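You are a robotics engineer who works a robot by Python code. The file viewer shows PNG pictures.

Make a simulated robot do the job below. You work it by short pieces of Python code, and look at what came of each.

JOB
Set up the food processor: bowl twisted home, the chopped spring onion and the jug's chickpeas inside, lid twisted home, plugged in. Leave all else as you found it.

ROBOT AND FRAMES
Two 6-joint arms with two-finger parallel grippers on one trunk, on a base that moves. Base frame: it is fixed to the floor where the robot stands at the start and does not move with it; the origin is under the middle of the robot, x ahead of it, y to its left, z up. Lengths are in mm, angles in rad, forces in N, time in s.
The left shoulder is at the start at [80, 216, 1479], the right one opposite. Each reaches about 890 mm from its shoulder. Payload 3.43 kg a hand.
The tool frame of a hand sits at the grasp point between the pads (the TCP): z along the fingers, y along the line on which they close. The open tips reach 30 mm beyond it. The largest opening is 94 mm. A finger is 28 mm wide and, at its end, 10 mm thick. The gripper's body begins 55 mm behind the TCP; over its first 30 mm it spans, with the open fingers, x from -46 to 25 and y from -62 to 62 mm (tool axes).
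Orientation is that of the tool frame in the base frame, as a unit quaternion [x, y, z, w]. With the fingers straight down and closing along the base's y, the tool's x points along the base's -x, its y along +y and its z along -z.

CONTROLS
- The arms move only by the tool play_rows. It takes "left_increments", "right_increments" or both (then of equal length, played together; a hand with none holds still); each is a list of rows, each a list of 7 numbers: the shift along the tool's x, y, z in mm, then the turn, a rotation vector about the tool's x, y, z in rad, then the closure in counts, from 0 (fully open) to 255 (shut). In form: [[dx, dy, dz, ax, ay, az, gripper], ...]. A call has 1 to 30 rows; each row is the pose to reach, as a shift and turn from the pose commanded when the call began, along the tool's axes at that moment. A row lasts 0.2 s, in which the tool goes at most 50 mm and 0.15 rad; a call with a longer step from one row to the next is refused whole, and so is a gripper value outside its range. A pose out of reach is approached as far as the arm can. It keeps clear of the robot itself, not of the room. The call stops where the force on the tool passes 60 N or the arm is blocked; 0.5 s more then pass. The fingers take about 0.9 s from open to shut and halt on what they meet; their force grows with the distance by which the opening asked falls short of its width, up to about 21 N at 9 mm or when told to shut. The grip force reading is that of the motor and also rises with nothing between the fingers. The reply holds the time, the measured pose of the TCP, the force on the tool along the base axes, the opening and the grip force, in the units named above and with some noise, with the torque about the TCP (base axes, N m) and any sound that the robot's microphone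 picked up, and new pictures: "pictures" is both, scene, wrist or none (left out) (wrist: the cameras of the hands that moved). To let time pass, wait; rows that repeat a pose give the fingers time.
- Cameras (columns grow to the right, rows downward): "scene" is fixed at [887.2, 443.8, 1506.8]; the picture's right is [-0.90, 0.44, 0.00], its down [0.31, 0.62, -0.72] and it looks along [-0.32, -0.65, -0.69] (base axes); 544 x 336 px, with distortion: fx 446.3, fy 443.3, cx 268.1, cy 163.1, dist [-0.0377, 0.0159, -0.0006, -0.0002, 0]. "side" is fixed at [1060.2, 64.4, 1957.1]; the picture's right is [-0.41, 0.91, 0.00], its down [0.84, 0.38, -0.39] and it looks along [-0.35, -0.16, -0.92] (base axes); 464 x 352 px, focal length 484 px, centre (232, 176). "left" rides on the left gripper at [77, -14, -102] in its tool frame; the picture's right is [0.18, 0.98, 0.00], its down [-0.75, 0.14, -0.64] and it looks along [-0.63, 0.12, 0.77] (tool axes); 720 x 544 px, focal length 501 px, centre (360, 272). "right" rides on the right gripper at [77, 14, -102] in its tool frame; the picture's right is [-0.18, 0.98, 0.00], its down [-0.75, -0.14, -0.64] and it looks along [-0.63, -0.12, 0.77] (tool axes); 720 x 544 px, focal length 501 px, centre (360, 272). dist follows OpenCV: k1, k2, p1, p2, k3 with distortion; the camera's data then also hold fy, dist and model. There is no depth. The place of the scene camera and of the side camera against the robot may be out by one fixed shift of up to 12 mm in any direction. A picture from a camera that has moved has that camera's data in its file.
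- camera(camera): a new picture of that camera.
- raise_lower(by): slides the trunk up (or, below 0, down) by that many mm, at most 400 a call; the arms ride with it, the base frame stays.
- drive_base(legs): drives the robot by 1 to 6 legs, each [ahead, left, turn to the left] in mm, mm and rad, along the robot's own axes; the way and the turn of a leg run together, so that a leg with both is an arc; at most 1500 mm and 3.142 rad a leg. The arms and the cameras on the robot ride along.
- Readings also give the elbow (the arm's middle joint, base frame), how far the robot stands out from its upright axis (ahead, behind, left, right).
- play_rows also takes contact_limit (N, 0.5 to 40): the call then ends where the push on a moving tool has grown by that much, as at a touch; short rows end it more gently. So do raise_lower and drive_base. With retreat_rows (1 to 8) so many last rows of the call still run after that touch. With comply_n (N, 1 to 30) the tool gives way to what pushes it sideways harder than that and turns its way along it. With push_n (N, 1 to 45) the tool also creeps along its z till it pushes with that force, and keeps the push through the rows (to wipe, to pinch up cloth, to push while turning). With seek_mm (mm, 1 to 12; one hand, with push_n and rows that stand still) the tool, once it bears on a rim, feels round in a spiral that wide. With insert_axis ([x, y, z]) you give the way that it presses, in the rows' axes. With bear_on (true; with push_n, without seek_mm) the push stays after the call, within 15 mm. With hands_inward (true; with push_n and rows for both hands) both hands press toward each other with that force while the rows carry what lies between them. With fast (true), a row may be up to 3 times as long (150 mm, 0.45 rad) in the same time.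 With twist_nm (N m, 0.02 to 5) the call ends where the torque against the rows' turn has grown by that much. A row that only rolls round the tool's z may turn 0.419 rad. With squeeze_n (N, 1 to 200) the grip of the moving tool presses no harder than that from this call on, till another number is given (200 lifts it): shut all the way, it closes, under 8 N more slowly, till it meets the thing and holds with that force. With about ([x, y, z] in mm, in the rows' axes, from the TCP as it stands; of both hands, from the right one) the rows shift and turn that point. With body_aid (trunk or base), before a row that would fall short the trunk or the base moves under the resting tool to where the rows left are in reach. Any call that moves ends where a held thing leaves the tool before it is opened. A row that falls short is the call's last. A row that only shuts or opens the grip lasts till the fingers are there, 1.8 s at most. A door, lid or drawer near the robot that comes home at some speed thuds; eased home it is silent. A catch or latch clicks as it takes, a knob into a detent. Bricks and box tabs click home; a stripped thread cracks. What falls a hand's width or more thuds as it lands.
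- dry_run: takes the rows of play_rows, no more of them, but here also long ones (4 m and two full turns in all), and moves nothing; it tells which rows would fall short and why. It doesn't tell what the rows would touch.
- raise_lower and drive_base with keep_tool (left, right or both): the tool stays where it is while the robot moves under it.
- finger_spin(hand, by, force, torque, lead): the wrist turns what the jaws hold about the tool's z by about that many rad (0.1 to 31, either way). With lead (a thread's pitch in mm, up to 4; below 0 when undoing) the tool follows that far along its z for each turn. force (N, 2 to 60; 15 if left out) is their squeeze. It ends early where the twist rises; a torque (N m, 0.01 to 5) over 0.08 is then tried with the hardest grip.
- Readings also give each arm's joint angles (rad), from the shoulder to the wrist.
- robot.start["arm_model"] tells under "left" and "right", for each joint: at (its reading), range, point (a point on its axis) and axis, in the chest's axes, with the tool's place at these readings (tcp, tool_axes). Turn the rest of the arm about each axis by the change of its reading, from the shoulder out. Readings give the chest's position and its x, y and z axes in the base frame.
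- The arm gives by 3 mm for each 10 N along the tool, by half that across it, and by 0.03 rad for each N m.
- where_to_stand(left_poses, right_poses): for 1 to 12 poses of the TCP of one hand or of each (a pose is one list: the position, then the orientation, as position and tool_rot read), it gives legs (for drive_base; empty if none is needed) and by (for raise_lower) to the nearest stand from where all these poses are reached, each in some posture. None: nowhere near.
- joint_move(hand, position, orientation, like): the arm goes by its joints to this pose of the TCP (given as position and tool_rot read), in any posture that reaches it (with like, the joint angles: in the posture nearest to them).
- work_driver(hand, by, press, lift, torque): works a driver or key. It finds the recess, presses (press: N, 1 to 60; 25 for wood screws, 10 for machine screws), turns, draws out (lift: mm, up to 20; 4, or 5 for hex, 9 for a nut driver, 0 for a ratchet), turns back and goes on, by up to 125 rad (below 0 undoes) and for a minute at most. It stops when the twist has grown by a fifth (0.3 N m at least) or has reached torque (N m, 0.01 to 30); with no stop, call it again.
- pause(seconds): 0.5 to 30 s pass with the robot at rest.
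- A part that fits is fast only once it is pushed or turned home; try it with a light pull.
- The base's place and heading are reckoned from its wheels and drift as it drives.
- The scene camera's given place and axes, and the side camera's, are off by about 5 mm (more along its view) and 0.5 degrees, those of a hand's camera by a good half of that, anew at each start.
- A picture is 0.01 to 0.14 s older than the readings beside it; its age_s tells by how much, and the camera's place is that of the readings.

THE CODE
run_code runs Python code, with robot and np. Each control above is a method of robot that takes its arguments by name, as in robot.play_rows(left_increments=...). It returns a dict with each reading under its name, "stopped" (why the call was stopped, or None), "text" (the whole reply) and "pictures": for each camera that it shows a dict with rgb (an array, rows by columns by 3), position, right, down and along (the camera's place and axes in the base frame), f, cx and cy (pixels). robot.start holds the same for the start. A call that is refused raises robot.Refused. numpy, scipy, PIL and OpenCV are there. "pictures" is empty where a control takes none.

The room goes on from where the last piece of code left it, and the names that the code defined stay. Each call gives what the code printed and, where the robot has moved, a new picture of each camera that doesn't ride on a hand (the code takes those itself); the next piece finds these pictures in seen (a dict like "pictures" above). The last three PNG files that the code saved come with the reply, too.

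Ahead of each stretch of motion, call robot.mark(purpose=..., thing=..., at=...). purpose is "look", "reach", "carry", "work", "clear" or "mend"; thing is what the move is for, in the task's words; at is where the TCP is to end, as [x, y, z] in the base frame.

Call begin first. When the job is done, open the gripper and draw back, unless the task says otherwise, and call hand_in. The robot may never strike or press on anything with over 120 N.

Request:
begin()

```text
The code runs in /workdir/runs/start0.
t: 0.0
left_position: [539.9, 220.6, 968.0]
left_tool_rot: [0.0, 1.0, 0.0, -0.001]
left_ft_force: [0.4, -0.1, -0.7]
left_ft_torque: [0.02, 0.01, 0.0]
left_width: 93.8
left_gripper_force: 0.1
left_joint angles: [0.01, 0.295, 0.0, 1.487, 0.0, -1.782, -0.01]
left_elbow: [219.9, 217.5, 1142.8]
right_position: [477.0, -286.3, 1014.1]
right_tool_rot: [0.0, 1.0, 0.0, 0.0]
right_ft_force: [0.5, -0.1, 0.1]
right_ft_torque: [0.02, 0.02, 0.03]
right_width: 94.1
right_gripper_force: 0.1
right_joint angles: [0.178, 0.166, 0.0, 1.812, 0.0, -1.977, -0.178]
right_elbow: [174.2, -233.6, 1126.7]
trunk travel left (down, up): [-811.0, 29.0]
robot x, y, heading: [3.3, 0.1, 0.004]
stands out: [585.0, 377.0, 365.0, 373.0]
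chest position: [1.2, 1.4, 1479.2]
chest axes: [[1.0, 0.0, -0.0002], [0.0, 1.0, 0.0], [0.0002, 0.0, 1.0]]
at 0 s; pictures: scene, side
```

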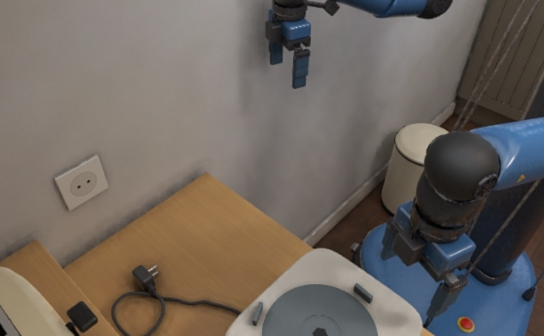

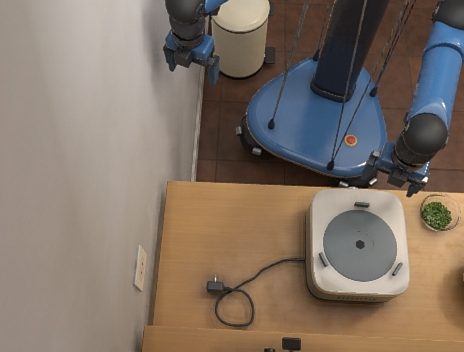

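```python
from PIL import Image
import json
def save(p,name,scale=1):
    im=Image.fromarray(p['rgb'])
    if scale!=1: im=im.resize((int(im.width*scale),int(im.height*scale)),Image.LANCZOS)
    im.save(name)
print(robot.start.keys())
print(robot.start['arm_model'])
P0={}
for c in ['left','right','scene','side']:
    r=robot.camera(camera=c)
    P0[c]=r['pictures'][c]
    print({k:v for k,v in P0[c].items() if k!='rgb'})
save(P0['left'],'l.png',1.5);save(P0['right'],'r.png',1.5);save(P0['side'],'s.png',3)
```

```text
dict_keys(['stopped', 'text', 't', 'left_position', 'left_tool_rot', 'left_ft_force', 'left_ft_torque', 'left_width', 'left_gripper_force', 'left_joint angles', 'left_elbow', 'right_position', 'right_tool_rot', 'right_ft_force', 'right_ft_torque', 'right_width', 'right_gripper_force', 'right_joint angles', 'right_elbow', 'trunk travel left (down, up)', 'robot x, y, heading', 'stands out', 'chest position', 'chest axes', 'pictures', 'arm_model'])
{'left': {'at': [0.01065, 0.29548, 0.0, 1.48632, 0.0, -1.78198, -0.01065], 'range': [[-1.8675, 1.8675], [-1.15192, 2.16421], [0.0, 0.0], [0.03491, 2.56563], [-2.86234, 2.86234], [-2.00713, 2.00713], [-3.00197, 3.00197]], 'point': [[79.7, 215.7, 102.1], [79.7, 215.7, 0.2], [111.4, 216.0, -103.8], [220.7, 217.2, -335.7], [327.8, 218.3, -350.6], [538.9, 220.5, -305.3], [539.0, 220.6, -375.3]], 'axis': [[-0.0002, 0.0, 1.0], [0.0107, -0.9999, 0.0], [0.0, 0.0, 0.0], [0.0107, -0.9999, 0.0], [-0.9777, -0.0104, -0.2097], [0.0107, -0.9999, 0.0], [-0.0002, 0.0, 1.0]], 'slides': [False, False, False, False, False, False, False], 'tcp': [539.0, 220.6, -510.3], 'tool_axes': [[-1.0, 0.0, -0.0002], [0.0, 1.0, 0.0], [0.0002, 0.0, -1.0]]}, 'right': {'at': [0.17733, 0.16563, 0.0, 1.81165, 0.0, -1.97728, -0.17733], 'range': [[-1.8675,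 1.8675], [-1.15192, 2.16421], [0.0, 0.0], [0.03491, 2.56563], [-2.86234, 2.86234], [-2.00713, 2.00713], [-3.00197, 3.00197]], 'point': [[79.7, -215.6, 102.1], [79.7, -215.6, 0.2], [97.3, -218.8, -107.0], [174.5, -232.6, -351.1], [280.8, -251.6, -344.9], [476.0, -286.6, -259.5], [476.0, -286.6, -329.5]], 'axis': [[0.0002, 0.0, -1.0], [-0.1763, -0.9843, 0.0], [0.0, 0.0, 0.0], [-0.1763, -0.9843, 0.0], [0.9041, -0.162, 0.3955], [-0.1764, -0.9843, 0.0], [0.0002, -0.0001, -1.0]], 'slides': [False, False, False, False, False, False, False], 'tcp': [476.0, -286.6, -464.5], 'tool_axes': [[-1.0, 0.0, -0.0002], [0.0, 1.0, -0.0001], [0.0002, -0.0001, -1.0]]}}
{'position': array([ 463.6,  205.4, 1068.7]), 'right': array([-1.857e-01,  9.826e-01, -2.000e-04]), 'down': array([0.7539, 0.1426, 0.6414]), 'along': array([ 0.6303,  0.1189, -0.7672]), 'f': 500.7, 'cx': 360.0, 'cy': 272.0, 'age_s': 0.116}
{'position': array([ 399.8, -271.2, 1116. ]), 'right': array([ 1.835e-01,  9.830e-01, -8.000e-04]), 'down': array([ 0.7528, -0.14  ,  0.6431]), 'along': array([ 0.6322, -0.1186, -0.7657]), 'f': 500.7, 'cx': 360.0, 'cy': 272.0, 'age_s': 0.127}
{'position': array([ 887.2,  443.8, 1506.8]), 'right': array([-0.897 ,  0.4421,  0.    ]), 'down': array([ 0.3067,  0.6222, -0.7203]), 'along': array([-0.3184, -0.6461, -0.6937]), 'f': 446.3, 'cx': 268.1, 'cy': 163.1, 'fy': 443.3, 'dist': array([-0.0377,  0.0159, -0.0006, -0.0002,  0.    ]), 'model': 'radial', 'age_s': 0.111}
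{'position': array([1060.2,   64.4, 1957.1]), 'right': array([-0.4066,  0.9136,  0.    ]), 'down': array([ 0.8432,  0.3753, -0.385 ]), 'along': array([-0.3518, -0.1566, -0.9229]), 'f': 483.6, 'cx': 232.0, 'cy': 176.0, 'age_s': 0.107}
at 0 s; pictures: l.png, r.png, s.png
```

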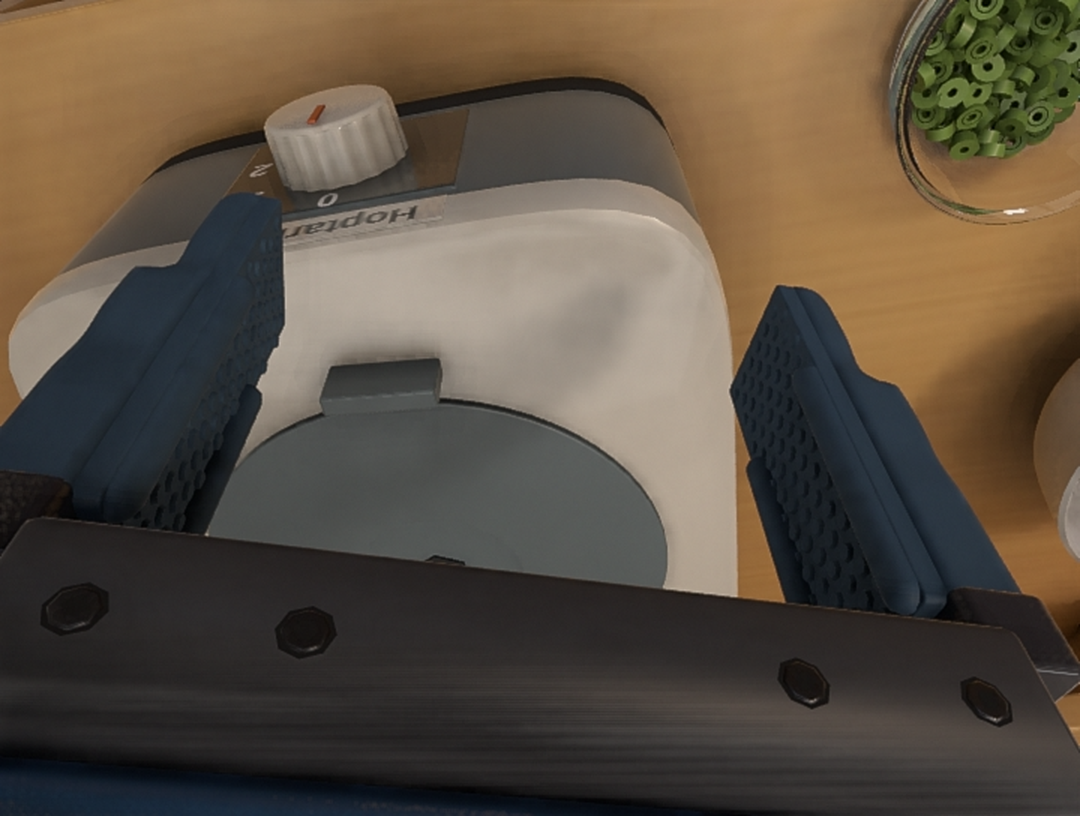

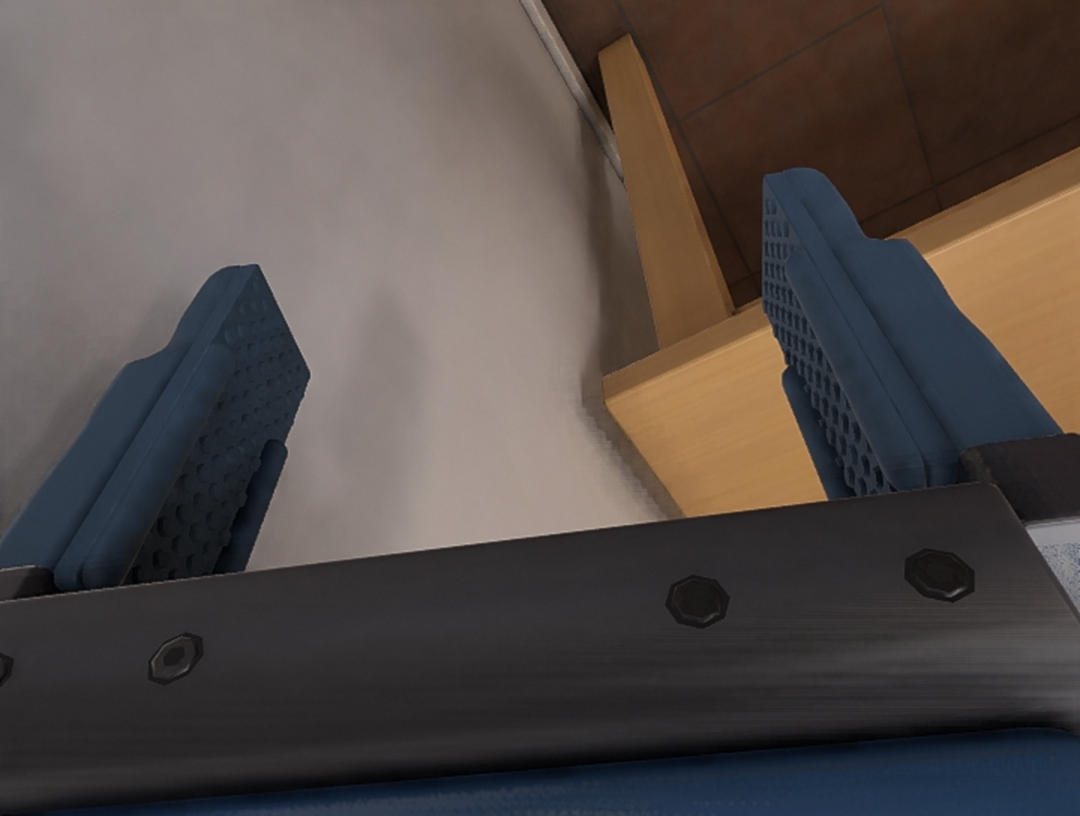

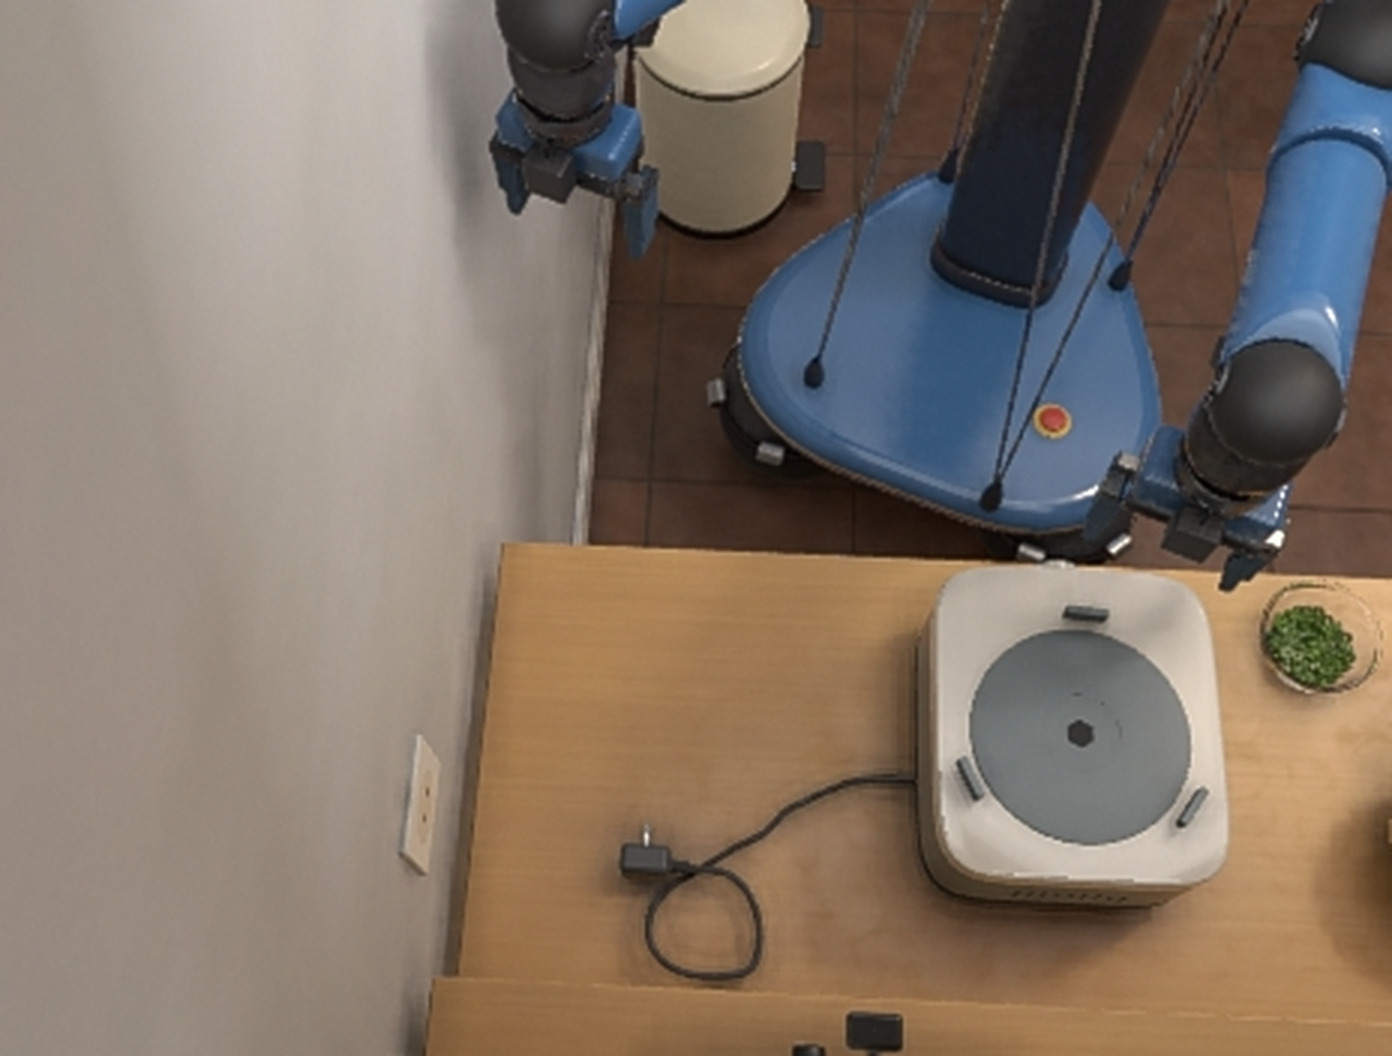

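```python
import cv2
from scipy.spatial.transform import Rotation as R
def ray(p,u,v):
    if 'dist' in p:
        K=np.array([[p['f'],0,p['cx']],[0,p.get('fy',p['f']),p['cy']],[0,0,1]])
        x,y=cv2.undistortPoints(np.array([[[u,v]]],float),K,np.array(p['dist']))[0,0]
    else:
        x=(u-p['cx'])/p['f'];y=(v-p['cy'])/p['f']
    d=np.array(p['along'])+x*np.array(p['right'])+y*np.array(p['down'])
    return np.array(p['position']),d/np.linalg.norm(d)
def onz(p,u,v,z):
    o,d=ray(p,u,v);return o+d*(z-o[2])/d[2]
def proj(p,X):
    X=np.atleast_2d(X)-p['position']
    c=np.c_[X@p['right'],X@p['down'],X@p['along']]
    x=c[:,0]/c[:,2];y=c[:,1]/c[:,2]
    if 'dist' in p:
        k1,k2,p1,p2,k3=p['dist'];r2=x*x+y*y;f=1+k1*r2+k2*r2*r2+k3*r2**3
        x,y=x*f+2*p1*x*y+p2*(r2+2*x*x),y*f+p1*(r2+2*y*y)+2*p2*x*y
    return np.c_[p['cx']+p['f']*x,p['cy']+p.get('fy',p['f'])*y]
def tri(obs):
    A=np.zeros((3,3));b=np.zeros(3)
    rs=[ray(*o) for o in obs]
    for o,d in rs:
        M=np.eye(3)-np.outer(d,d);A+=M;b+=M@o
    X=np.linalg.solve(A,b)
    return X.round(1),[round(float(np.linalg.norm(np.cross(X-o,d))),1) for o,d in rs]
def crop(p,box,name,scale=4,grid=20):
    from PIL import ImageDraw
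    im=Image.fromarray(p['rgb']).crop(box)
    im=im.resize((int(im.width*scale),int(im.height*scale)),Image.BICUBIC)
    d=ImageDraw.Draw(im)
    if grid:
      for u in range((box[0]//grid+1)*grid,box[2],grid):
        x=(u+0.5-box[0])*scale;d.line([x,0,x,8],fill=(255,255,0));d.text((x+2,8),str(u),fill=(255,255,0))
      for v in range((box[1]//grid+1)*grid,box[3],grid):
        y=(v+0.5-box[1])*scale;d.line([0,y,8,y],fill=(255,255,0));d.text((10,y-5),str(v),fill=(255,255,0))
    im.save(name)
crop(P0['scene'],(0,130,272,336),'a.png',5)
crop(P0['scene'],(200,200,472,336),'b.png',5)
crop(P0['side'],(120,160,464,352),'c.png',4)
```

```text
at 0 s; pictures: a.png, b.png, c.png
```

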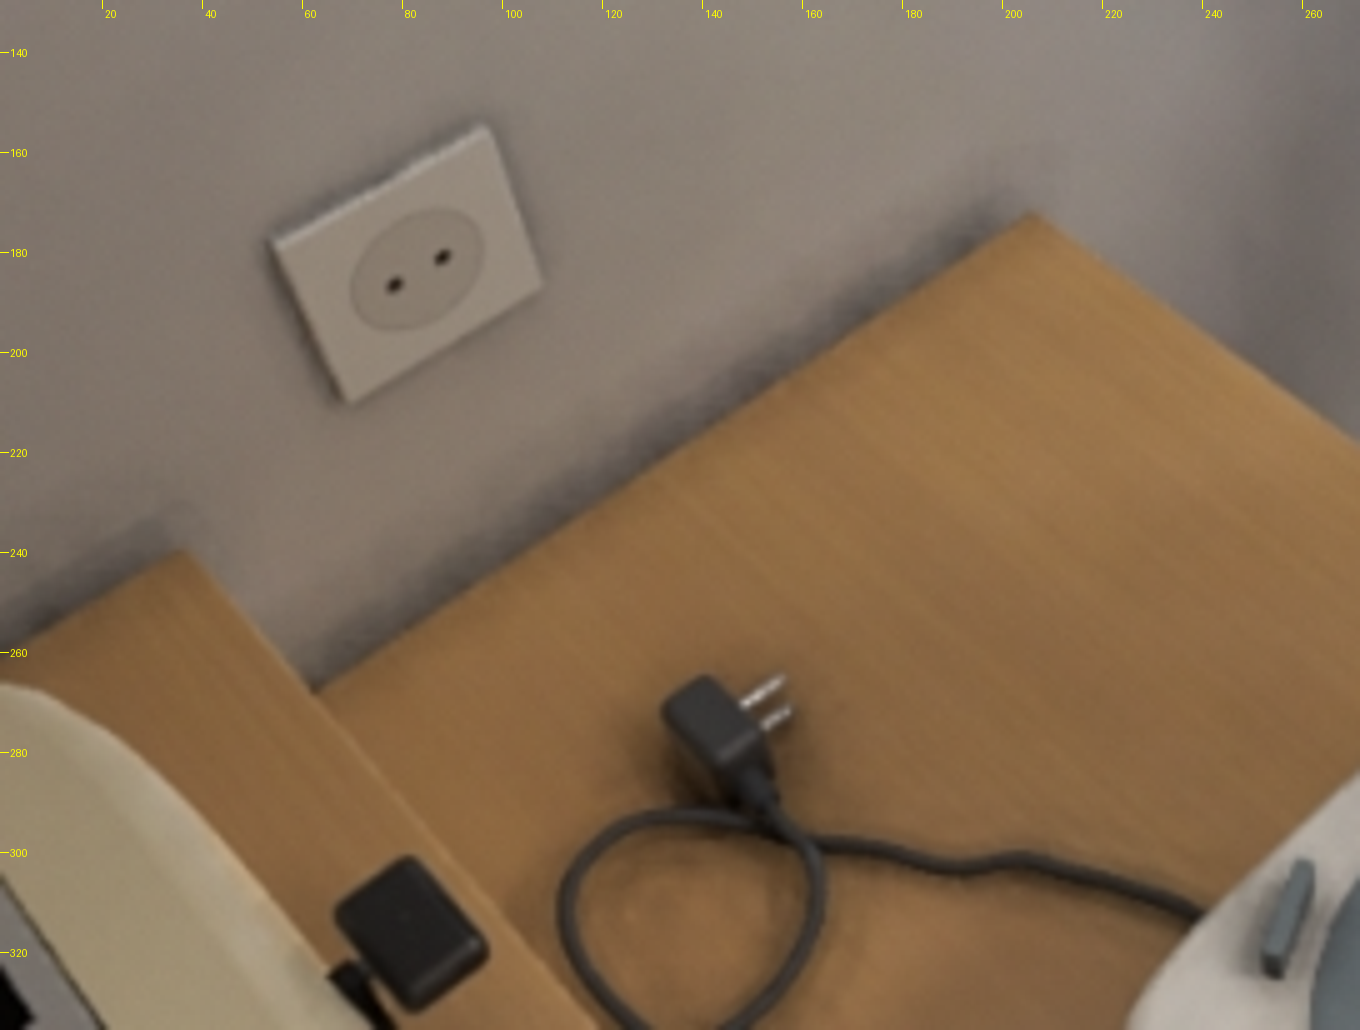

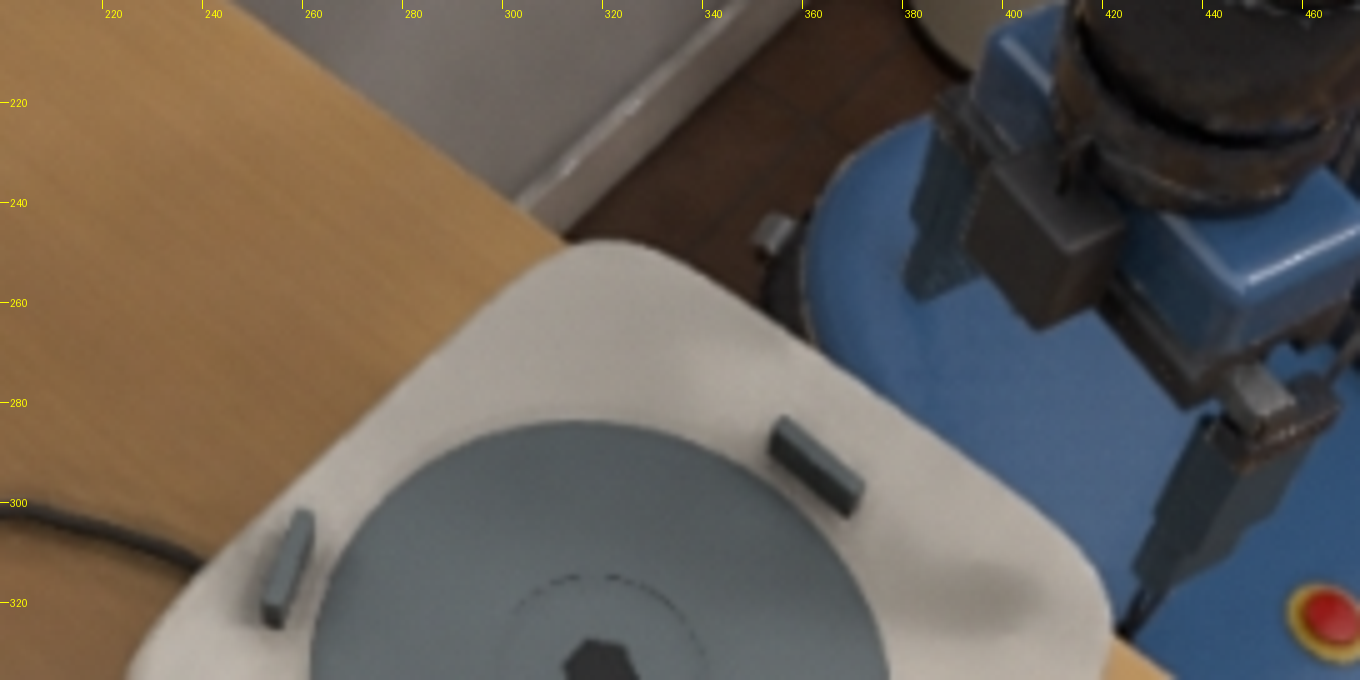

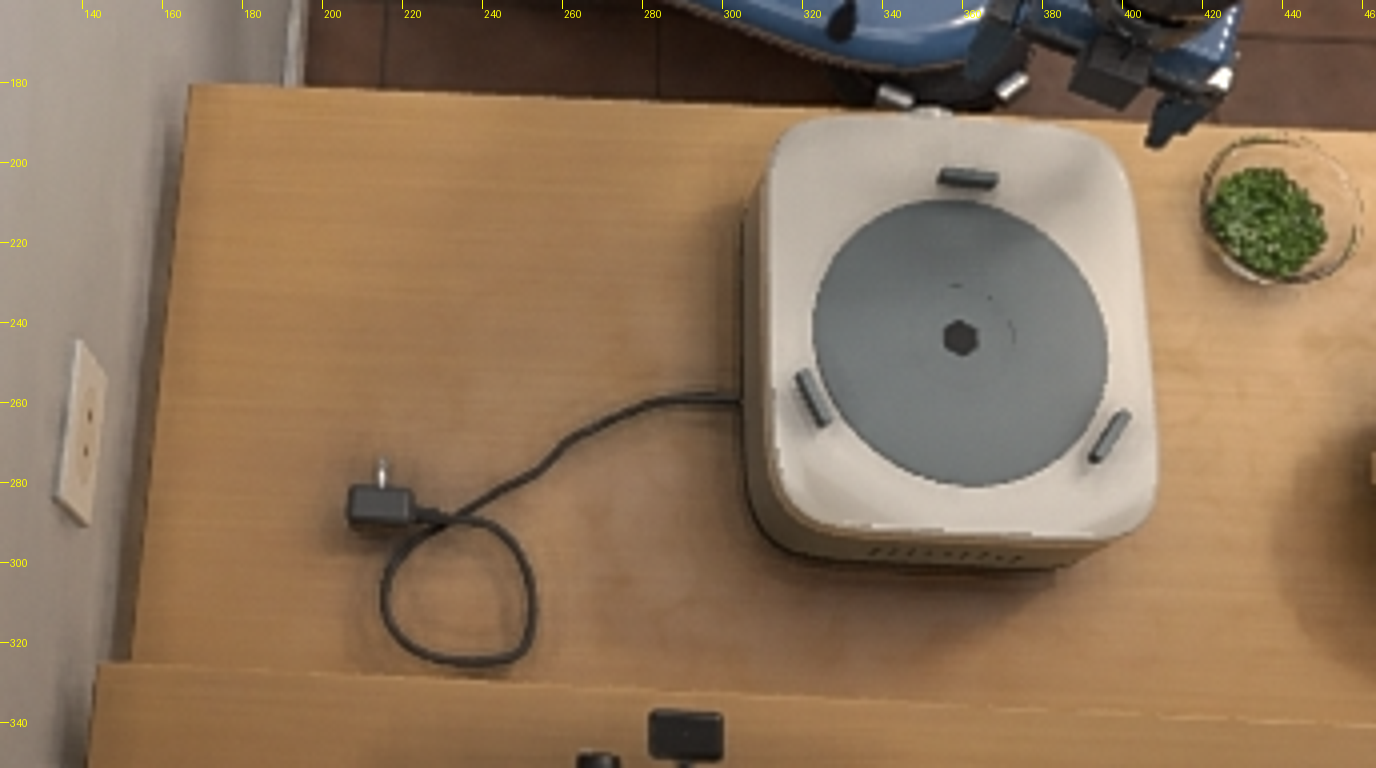

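```python
S,D,L,Rr=P0['scene'],P0['side'],P0['left'],P0['right']
def A(x,y): return (x/5-0.5,y/5+130-0.5)
def B(x,y): return (x/5+200-0.5,y/5+200-0.5)
def C(x,y): return (x/4+120-0.5,y/4+160-0.5)
print('table corner',tri([(S,*A(1031,211)),(D,*C(190,85))]), tri([(S,*A(1031,211)),(D,*C(190,85)),(Rr,606/1.5,401/1.5)]))
print('shelf corner',tri([(S,*A(187,549)),(D,*C(98,665))]))
print('hole1',tri([(S,*A(443,257)),(D,*C(90,415))]))
print('hole2',tri([(S,*A(395,285)),(D,*C(86,452))]))
print('sock tl',tri([(S,*A(487,126)),(D,*C(80,340))]))
print('sock tr',tri([(S,*A(276,244)),(D,*C(57,499))]))
print('sock bl',tri([(S,*A(543,285)),(D,*C(107,375))]))
print('sock br',tri([(S,*A(350,404)),(D,*C(89,526))]))
print('pin tip',tri([(S,*A(785,679)),(D,*C(383,460))]))
print('hub',tri([(S,*B(601,668)),(D,*C(961,338))]))
print('lug front',tri([(S,*B(823,453)),(D,*C(968,175))]),tri([(S,*B(823,453)),(D,*C(968,175)),(L,384/1.5,385/1.5)]))
print('lug r',tri([(S,*B(288,560)),(D,*C(813,396))]))
zt=tri([(S,*A(1031,211)),(D,*C(190,85))])[0][2]
for n,q in dict(edgeL=C(1376,132),edgeR=C(190,85),back=C(133,660),onion=C(1268,222),bowl=C(1370,470),plug=C(381,505)).items(): print(n,onz(D,*q,zt).round())
```

```text
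table corner (array([ 688.3, -291.8,  759.3]), [1.4, 1.4]) (array([ 690.3, -286.9,  766. ]), [1.8, 3.2, 1.7])
shelf corner (array([1043.8, -149.7,  875.4]), [1.0, 1.0])
hole1 (array([ 932.4, -205.4,  921. ]), [1.7, 1.7])
hole2 (array([ 950.8, -197.8,  921.7]), [1.5, 1.5])
sock tl (array([ 903.8, -218.2,  963.6]), [0.7, 0.7])
sock tr (array([ 981.2, -189.9,  963.1]), [0.2, 0.2])
sock bl (array([ 903.4, -218.1,  880.2]), [1.8, 1.8])
sock br (array([ 981. , -187.7,  880.9]), [0.9, 0.9])
pin tip (array([868. , -65.4, 792.4]), [0.9, 0.9])
hub (array([688.7, 215.7, 882.9]), [2.9, 2.9])
lug front (array([593.6, 188. , 886.4]), [1.6, 1.6]) (array([599.9, 188.5, 899.6]), [4.7, 2.9, 3.0])
lug r (array([757.6, 149.6, 893.6]), [3.1, 3.1])
edgeL [398. 440. 759.]
edgeR [ 687. -292.  759.]
back [1030. -155.  759.]
onion [488. 391. 759.]
bowl [620. 490. 759.]
plug [887. -59. 759.]
at 0 s; pictures: none, as the robot has not moved
```

```python
from scipy.optimize import least_squares
AM=robot.start['arm_model']
ST=dict(robot.start)
def upd(r):
    for k,v in r.items():
        if k not in('pictures',): ST[k]=v
    return r
def pose(h): return np.array(ST[h+'_position'],float),R.from_quat(ST[h+'_tool_rot'])
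def fk_chest(h,q):
    m=AM[h];p=np.array(m['tcp'],float);Rm=np.array(m['tool_axes']).T
    pts=[np.array(x,float) for x in m['point']]
    for i in range(6,-1,-1):
        ax=np.array(m['axis'][i])
        if np.linalg.norm(ax)<.5: continue
        Q=R.from_rotvec(ax/np.linalg.norm(ax)*(q[i]-m['at'][i])).as_matrix();c=np.array(m['point'][i])
        p=c+Q@(p-c);Rm=Q@Rm
        for j in range(i+1,7): pts[j]=c+Q@(pts[j]-c)
    return p,Rm,pts
def chest(): return np.array(ST['chest position'],float),np.array(ST['chest axes']).T
def mkchest(x,y,hd,z): return np.array([x,y,z],float),R.from_euler('z',hd).as_matrix()
IDX=[0,1,3,4,5,6]
def ik(h,p,Rt,q0=None,ch=None):
    cp,cR=ch if ch is not None else chest()
    pt=cR.T@(np.array(p)-cp);Rg=cR.T@Rt.as_matrix()
    rg=np.array(AM[h]['range'])[IDX]
    q0=np.array(ST[h+'_joint angles'] if q0 is None else q0,float)
    def f(x):
        q=np.zeros(7);q[IDX]=x
        a,b,_=fk_chest(h,q)
        return np.r_[a-pt,200*R.from_matrix(b@Rg.T).as_rotvec()]
    s=least_squares(f,np.clip(q0[IDX],rg[:,0]+1e-3,rg[:,1]-1e-3),bounds=(rg[:,0],rg[:,1]),max_nfev=40)
    q=np.zeros(7);q[IDX]=s.x
    return q,float(np.linalg.norm(s.fun))
DOWN=R.from_quat([0,1,0,0])
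def Rz(a): return R.from_euler('z',a,degrees=True)
def ori(yaw,pitch=0,roll=0):
    # yaw: heading of the hand (deg); pitch: fingers tilted ahead from straight down; roll about the tool z
    return Rz(yaw)*R.from_euler('y',-pitch,degrees=True)*DOWN*R.from_euler('z',roll,degrees=True)
TH=21.5
U=Rz(TH).apply([1,0,0]);V=Rz(TH).apply([0,1,0]);Z=np.array([0,0,1.])
def T(u,v,z): return u*U+v*V+z*Z
def toT(p): p=np.array(p);return np.array([p@U,p@V,p[2]]).round(1)
CMD={h:None for h in('left','right')}
GR={'left':0,'right':0}
def cur(h):
    return CMD[h] if CMD[h] is not None else pose(h)
def path(h,wps,step=40,astep=0.12,smooth=True,start=None,g0=None,n=None):
    """wps: list of (p,R,grip|None). Gives a list of absolute poses, corners rounded, eased at both ends."""
    p0,R0=cur(h) if start is None else start
    g=GR[h] if g0 is None else g0
    P=[np.array(p0,float)];Q=[R0];G=[g]
    for w in wps:
        P.append(np.array(w[0],float));Q.append(w[1] if w[1] is not None else Q[-1]);G.append(w[2] if len(w)>2 and w[2] is not None else G[-1])
    c=[max(np.linalg.norm(P[i+1]-P[i])/step,(Q[i].inv()*Q[i+1]).magnitude()/astep,1e-3) for i in range(len(P)-1)]
    s=np.r_[0,np.cumsum(c)];tot=s[-1]
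    def at(x):
        x=min(max(x,0),tot);i=min(np.searchsorted(s,x,side='right')-1,len(c)-1);t=(x-s[i])/c[i]
        return P[i]+t*(P[i+1]-P[i]),Q[i]*R.from_rotvec(t*(Q[i].inv()*Q[i+1]).as_rotvec()),G[i]+t*(G[i+1]-G[i])
    if n is None: n=max(1,int(np.ceil(tot+(1.5 if tot>1.5 else 0))))
    w=np.ones(n)
    if n>=4: w[0]=w[-1]=0.4;w[1]=w[-2]=0.85
    xs=np.cumsum(w)/w.sum()*tot
    out=[]
    for x in xs:
        if smooth:
            d=min(0.8,x,tot-x);a,b,m=at(x-d),at(x+d),at(x)
            out.append(((a[0]+b[0]+2*m[0])/4,R.concatenate([a[1],b[1],m[1],m[1]]).mean(),m[2]))
        else: out.append(at(x))
    return out
def rows_of(h,pl,start=None):
    p0,R0=cur(h) if start is None else start
    return [list(map(float,np.r_[R0.inv().apply(p-p0),(R0.inv()*Q).as_rotvec()]))+[int(round(g))] for p,Q,g in pl]
def check(h,pl,ch=None,q0=None,verbose=True):
    q=np.array(ST[h+'_joint angles'] if q0 is None else q0);worst=0;jump=0;qs=[]
    for p,Q,g in pl:
        q2,e=ik(h,p,Q,q,ch);worst=max(worst,e);jump=max(jump,np.abs(q2-q).max());q=q2;qs.append(q)
    qs=np.array(qs)
    if verbose: print(h,'n',len(pl),'ik worst',round(worst,1),'jump',round(jump,2),'end',q.round(2),'min',qs.min(0).round(2),'max',qs.max(0).round(2))
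    return worst,q
def show(r,h):
    p,Q=pose(h)
    print(h,'t',r.get('t'),'stop:',r['stopped'],'| pos',p,'T',toT(p),'z',Q.apply([0,0,1]).round(3),'y',Q.apply([0,1,0]).round(3),'F',r[h+'_ft_force'],'M',r[h+'_ft_torque'],'w',r[h+'_width'],'g',r[h+'_gripper_force'],'q',r[h+'_joint angles'])
    keys=[k for k in r if k not in robot.start]
    for k in keys: print('  ',k,r[k])
    ex=[l for l in r['text'].split('\n') if not any(l.startswith(k) for k in robot.start)]
    if ex: print('  text:',ex)
def play(left=None,right=None,quiet=False,**kw):
    pls={h:pl for h,pl in(('left',left),('right',right)) if pl}
    n=max(len(pl) for pl in pls.values())
    for h in pls: pls[h]=list(pls[h])+[pls[h][-1]]*(n-len(pls[h]))
    k=int(np.ceil(n/30));m=int(np.ceil(n/k))
    for i in range(0,n,m):
        a={h+'_increments':rows_of(h,pl[i:i+m]) for h,pl in pls.items()}
        r=upd(robot.play_rows(**a,**kw))
        special=any(x in kw for x in('push_n','comply_n','about'))
        for h,pl in pls.items():
            e=pl[i:i+m][-1];GR[h]=int(round(e[2]))
            ok=r['stopped'] is None and not special and np.linalg.norm(pose(h)[0]-e[0])<8
            CMD[h]=(e[0],e[1]) if ok else None
        if r['stopped']: break
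    if not quiet:
        for h in pls: show(r,h)
    return r
def mark(purpose,thing,at): robot.mark(purpose=purpose,thing=thing,at=[float(x) for x in at])
def cam(c): return robot.camera(camera=c)['pictures'][c]
def flip(p,name,scale=1.6):
    im=Image.fromarray(p['rgb']).rotate(180);im.resize((int(im.width*scale),int(im.height*scale)),Image.LANCZOS).save(name)
print(fk_chest('left',ST['left_joint angles'])[0]+chest()[0])
for pos,y,pt in [((400,450,1100),40,10),((380,430,1120),40,15),((420,480,1130),40,10),((350,450,1100),35,15)]:
    print(pos,ik('left',pos,ori(y,pt)))
```

```text
[540.07265998 221.70020512 968.89601981]
(400, 450, 1100) (array([ 0.62373568,  0.11207965,  0.        ,  2.12911273, -0.01482727,
       -2.00713   ,  0.06621376]), 14.374958180262297)
(380, 430, 1120) (array([ 0.60510036,  0.02803329,  0.        ,  2.29450623, -0.02741419,
       -2.00713   ,  0.07695808]), 12.932953099346006)
(420, 480, 1130) (array([ 0.65587121,  0.21345979,  0.        ,  2.07350026, -0.00879574,
       -2.00713   ,  0.03709538]), 25.396319932708856)
(350, 450, 1100) (array([ 0.73137866, -0.00367319,  0.        ,  2.28400292,  0.03460072,
       -2.00713   , -0.10140695]), 3.111841091408133)
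at 0 s; pictures: none, as the robot has not moved
```

```python
tgt=T(420,270,1080)
pl=path('left',[(np.array([480,290,1050]),ori(15,6)),(tgt,ori(30,12))])
w,q=check('left',pl)
if w<3:
    mark('look','bowl, lid and jug',tgt)
    r=play(left=pl)
    L1=cam('left');flip(L1,'a.png',2)
```

```text
left n 11 ik worst 2.7 jump 0.13 end [ 0.76 -0.2   0.    2.42  0.05 -2.01 -0.21] min [ 0.03 -0.2   0.    1.55 -0.01 -2.01 -0.21] max [ 0.76  0.27  0.    2.42  0.05 -1.81  0.07]
left t 1.9 stop: None | pos [ 401.4  338.4 1060.9] T [ 497.5  167.7 1060.9] z [ 0.146  0.056 -0.988] y [-0.363  0.932 -0.001] F [-0.2, -0.4, -0.5] M [0.0, 0.01, 0.0] w 93.8 g 0.0 q [0.365, -0.021, 0.0, 2.189, 0.0, -2.012, 0.007]
   left hand out of reach, approached as far as the arm can row 7 (row 7: joint 5 at its end (1 is at the shoulder); short by 13.0 mm and 0.017 rad)
   left joints allow a turn about the tool's z of [2.967, -2.967]
  text: ['left hand out of reach, approached as far as the arm can: row 7 (row 7: joint 5 at its end (1 is at the shoulder); short by 13.0 mm and 0.017 rad)', "left joints allow a turn about the tool's z of: [2.967, -2.967]"]
at 2 s; pictures: scene, side, a.png
```

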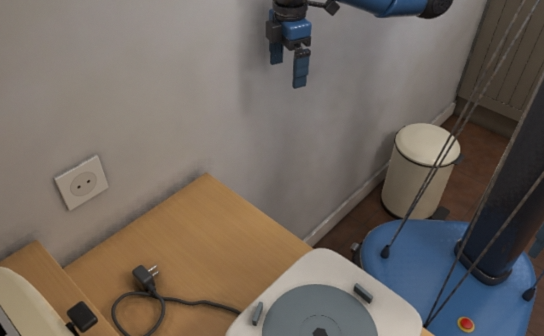

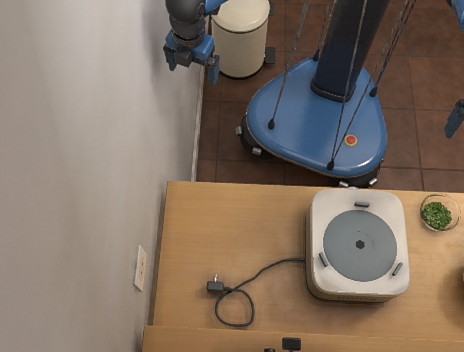

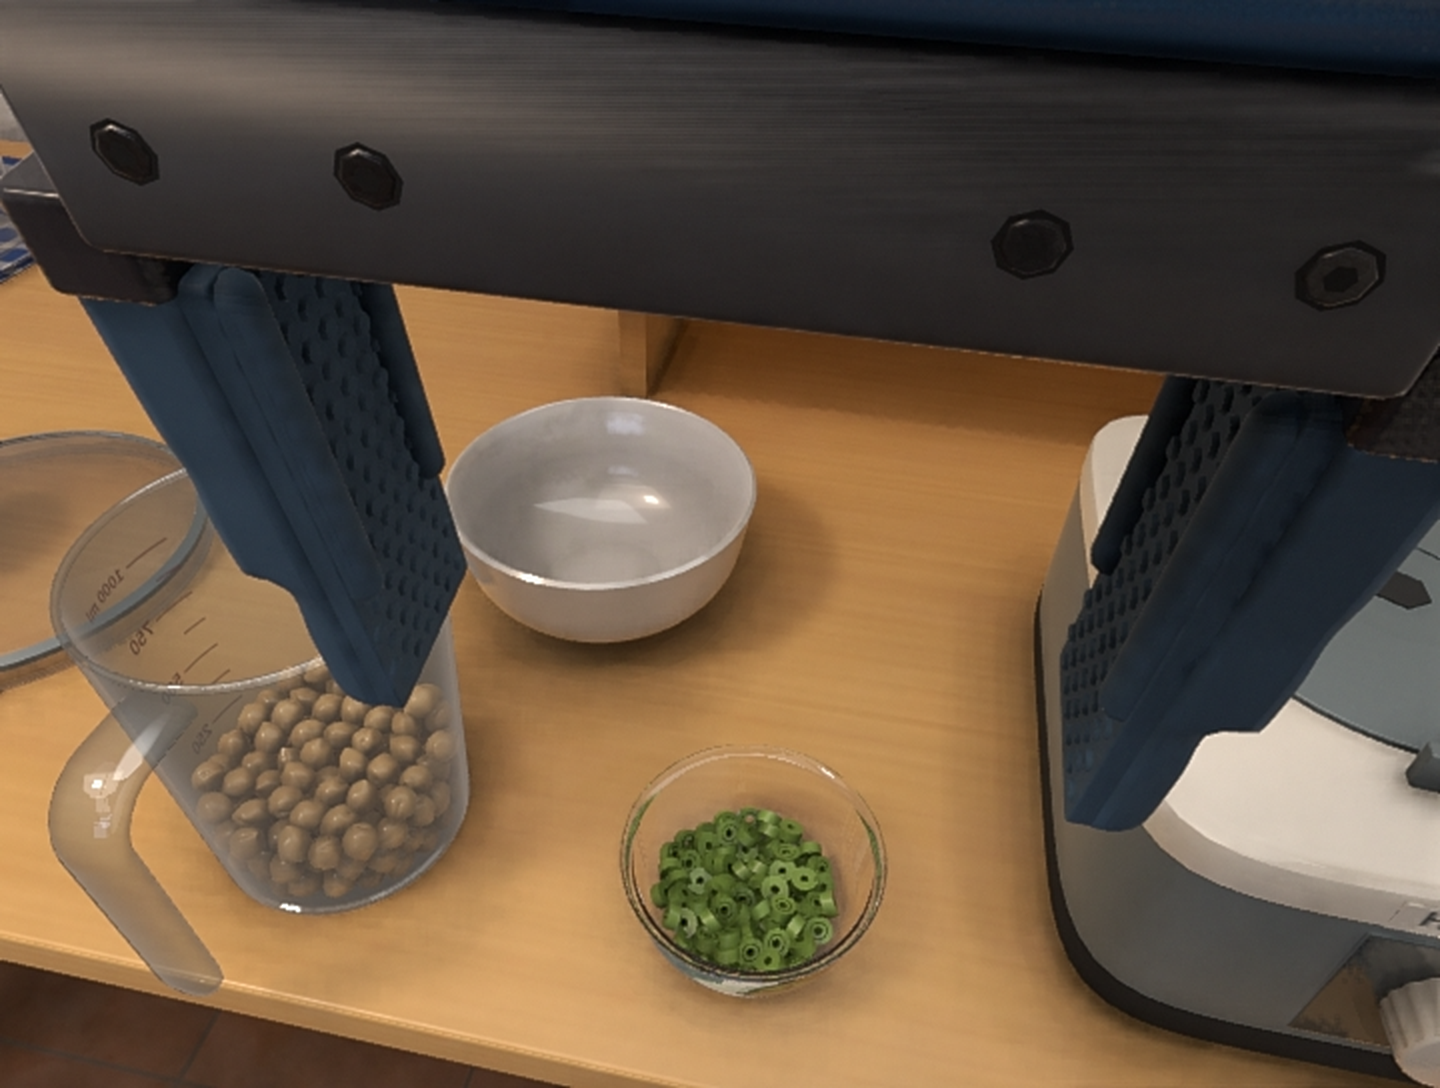

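```python
def F(x,y,s=2): return (720-x/s-0.5,544-y/s-0.5)
def show_on(p,pts,z,s=2):
    for n,q in pts.items(): print(n,toT(onz(p,*F(*q,s),z)))
show_on(L1,dict(edge1=(0,935),edge2=(700,1070),onion=(742,900),jugbase_front=(310,912),jugbase_right=(468,800),china=(600,600),support=(640,395),lidR=(210,510),lidF=(0,675),lidB=(80,432),base=(1040,650),base2=(1200,1045),cloth=(10,270)),762)
print(toT(L1['position']))
print(toT([688.7,215.7,883]))
```

```text
edge1 [551.1 457.7 762. ]
edge2 [554.  174.5 762. ]
onion [623.4 170.3 762. ]
jugbase_front [583.8 342.9 762. ]
jugbase_right [647.3 299.5 762. ]
china [783.6 275.6 762. ]
support [987.6 302.6 762. ]
lidR [809.1 522.4 762. ]
lidF [670.6 552.  762. ]
lidB [863.7 646.7 762. ]
base [795.5  37.9 762. ]
base2 [598.8 -10.1 762. ]
cloth [1053.1  845.   762. ]
[ 406.9  152.6 1150.5]
[719.8 -51.7 883. ]
at 2 s; pictures: none, as the robot has not moved
```

```python
def basepose():
    x,y,h=ST['robot x, y, heading'];return np.array([x,y]),h
def leg_to(xy,hd):
    p,h=basepose();th=hd-h
    d=Rz(-np.degrees(h)).apply(np.r_[np.array(xy[:2])-p,0])[:2]
    if abs(th)>1e-4:
        M=np.array([[np.sin(th),-(1-np.cos(th))],[1-np.cos(th),np.sin(th)]])/th
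        d=np.linalg.solve(M,d)
    return [float(d[0]),float(d[1]),float(th)]
def drive(u,v,hd=TH,**kw):
    r=upd(robot.drive_base(legs=[leg_to(T(u,v,0),np.radians(hd))],**kw))
    CMD['left']=CMD['right']=None
    p,h=basepose();print('base',toT(np.r_[p,0]),np.degrees(h).round(1),r['stopped'],ST['chest position'])
    for hh in('left','right'): show(r,hh)
    return r
mark('reach','bowl',T(401,638,1061))
r=drive(0,300)
L2=cam('left');flip(L2,'a.png',2)
R2=cam('right');flip(R2,'b.png',2)
```

```text
base [2.000e-01 3.089e+02 0.000e+00] 20.6 None [-113.9, 284.2, 1478.9]
left t 5.0 stop: None | pos [ 142.8  743.8 1060.7] T [ 405.5  639.7 1060.7] z [ 0.113  0.105 -0.988] y [-0.67   0.742  0.002] F [-0.5, 0.0, 0.5] M [-0.01, 0.01, -0.04] w 93.8 g 0.1 q [0.363, -0.021, 0.0, 2.189, -0.003, -2.012, 0.007]
right t 5.0 stop: None | pos [ 434.7  186.3 1015.4] T [ 472.7   14.  1015.4] z [ 0.  0. -1.] y [-0.352  0.936  0.   ] F [0.5, -0.4, -0.7] M [-0.01, 0.0, 0.03] w 94.1 g 0.2 q [0.176, 0.166, 0.0, 1.81, 0.0, -1.976, -0.176]
at 5 s; pictures: scene, side, a.png, b.png
```

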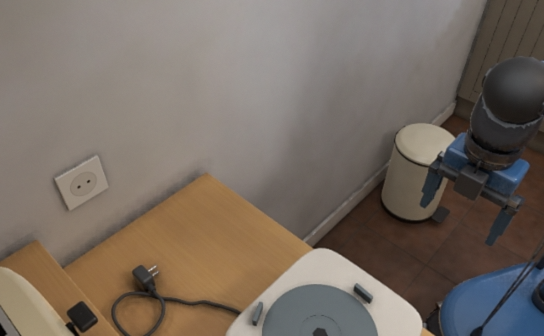

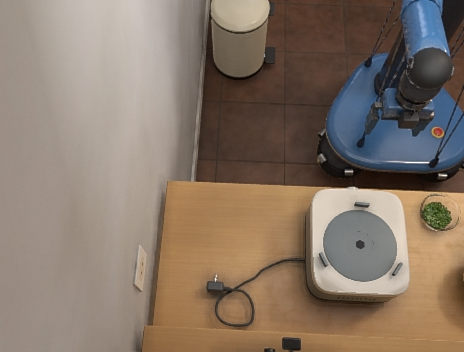

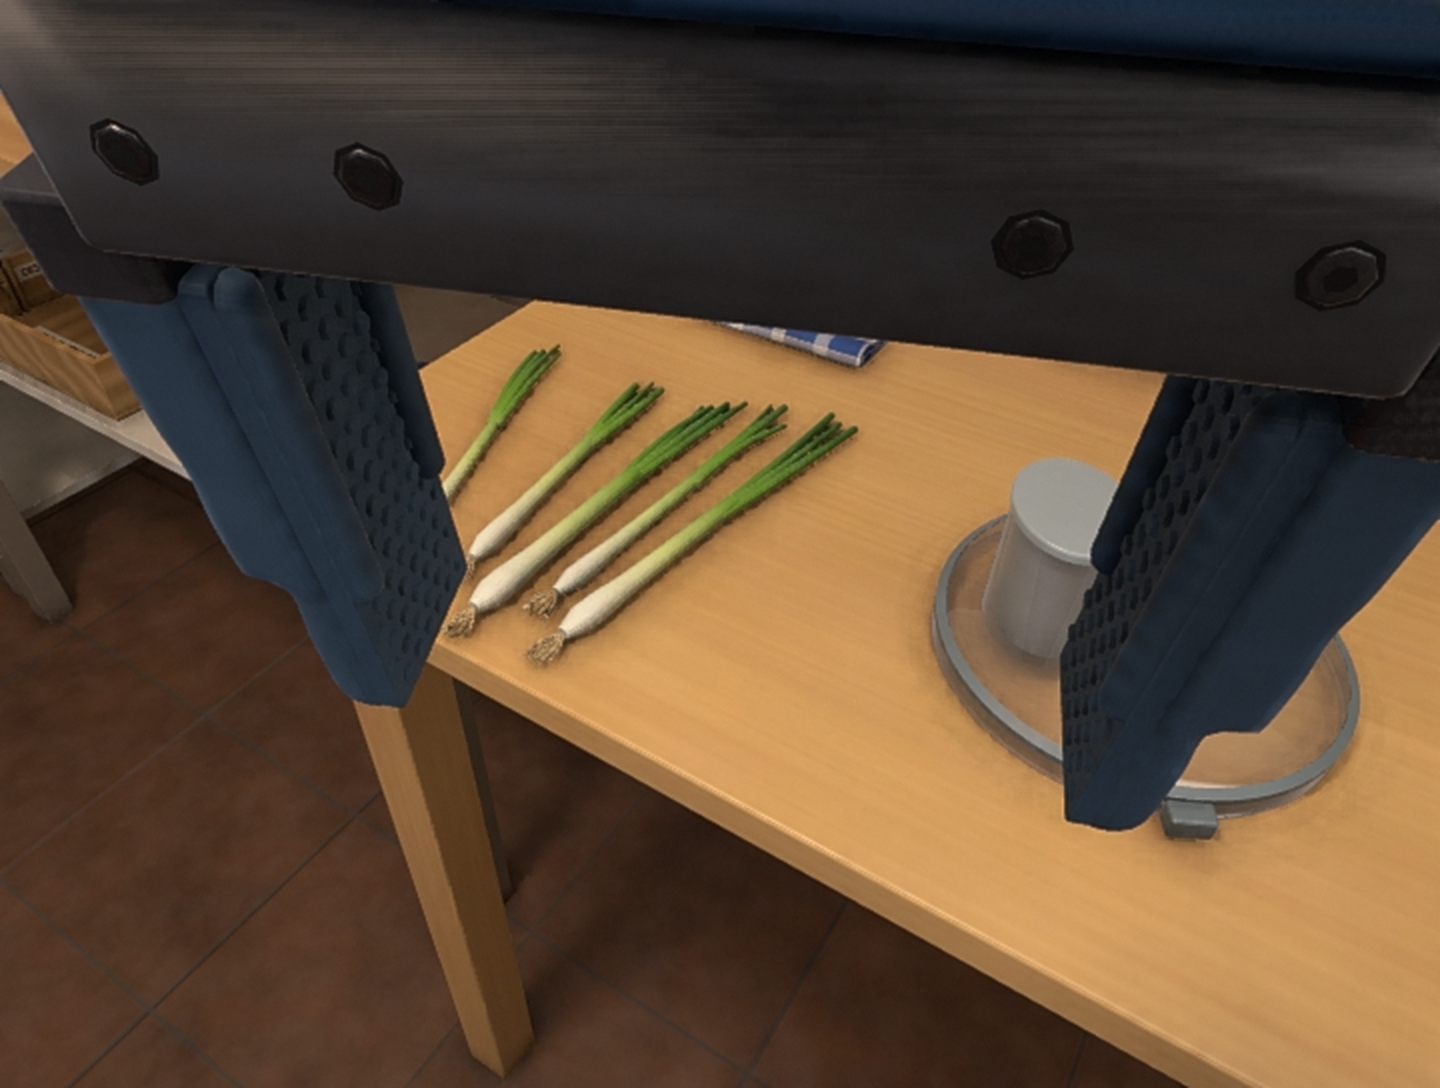

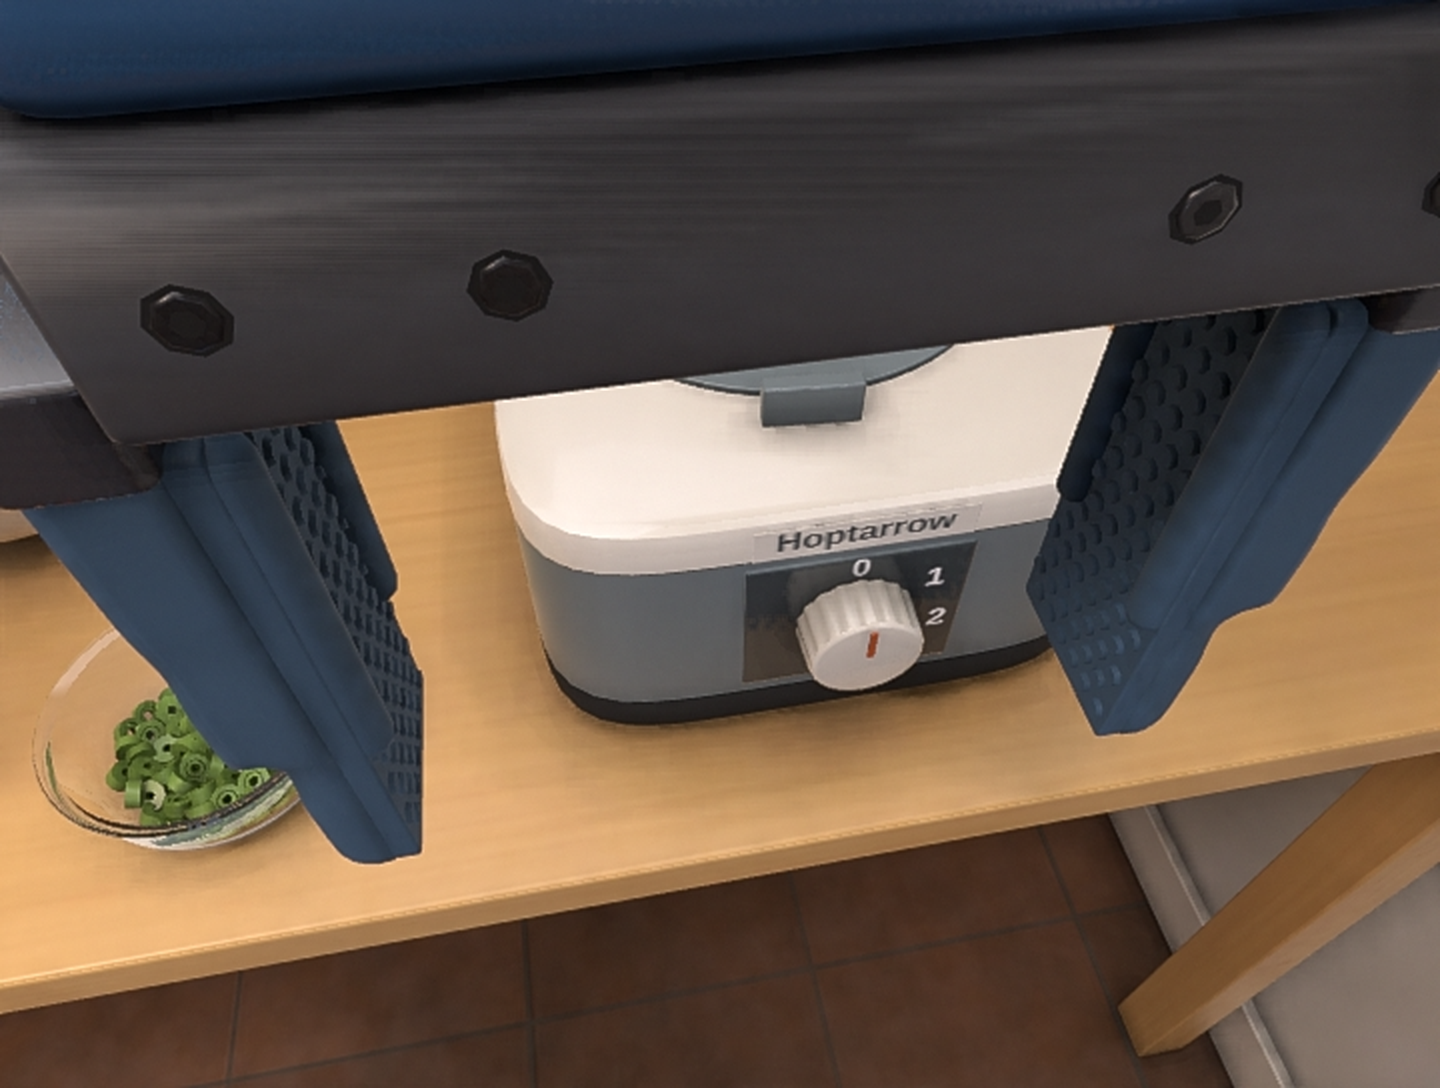

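```python
show_on(L2,dict(edge1=(430,655),edge2=(1270,1085),lidL=(935,625),lidR=(1358,700),tab=(1190,830),corner=(540,300)),762)
show_on(R2,dict(edge1=(0,985),edge2=(1440,730)),762)
tgt=T(500,40,1130)
pl=path('right',[(tgt,ori(TH+12,35))])
w,q=check('right',pl)
if w<1:
    mark('look','bowl',tgt)
    r=play(right=pl)
    R3=cam('right');flip(R3,'a.png',2)
```

```text
edge1 [553.2 890.8 762. ]
edge2 [559.8 483.9 762. ]
lidL [714.8 677.7 762. ]
lidR [782.  474.1 762. ]
tab [656.4 532.  762. ]
corner [ 883.8 1083.2  762. ]
edge1 [542.1 246.3 762. ]
edge2 [ 533.3 -291.8  762. ]
right n 7 ik worst 0.0 jump 0.09 end [ 0.22  0.05  0.    2.23  0.25 -1.71 -0.33] min [ 0.18  0.05  0.    1.85  0.01 -1.97 -0.33] max [ 0.22  0.16  0.    2.23  0.25 -1.71 -0.18]
right t 6.8 stop: None | pos [ 450.1  219.8 1128.7] T [ 499.3   39.5 1128.7] z [ 0.48   0.318 -0.818] y [-0.552  0.834 -0.   ] F [0.3, 1.0, -0.7] M [0.01, -0.01, -0.01] w 94.1 g 0.0 q [0.22, 0.038, 0.0, 2.239, 0.25, -1.707, -0.335]
   right joints allow a turn about the tool's z of [3.316, -2.618]
  text: ["right joints allow a turn about the tool's z of: [3.316, -2.618]"]
at 7 s; pictures: scene, side, a.png
```

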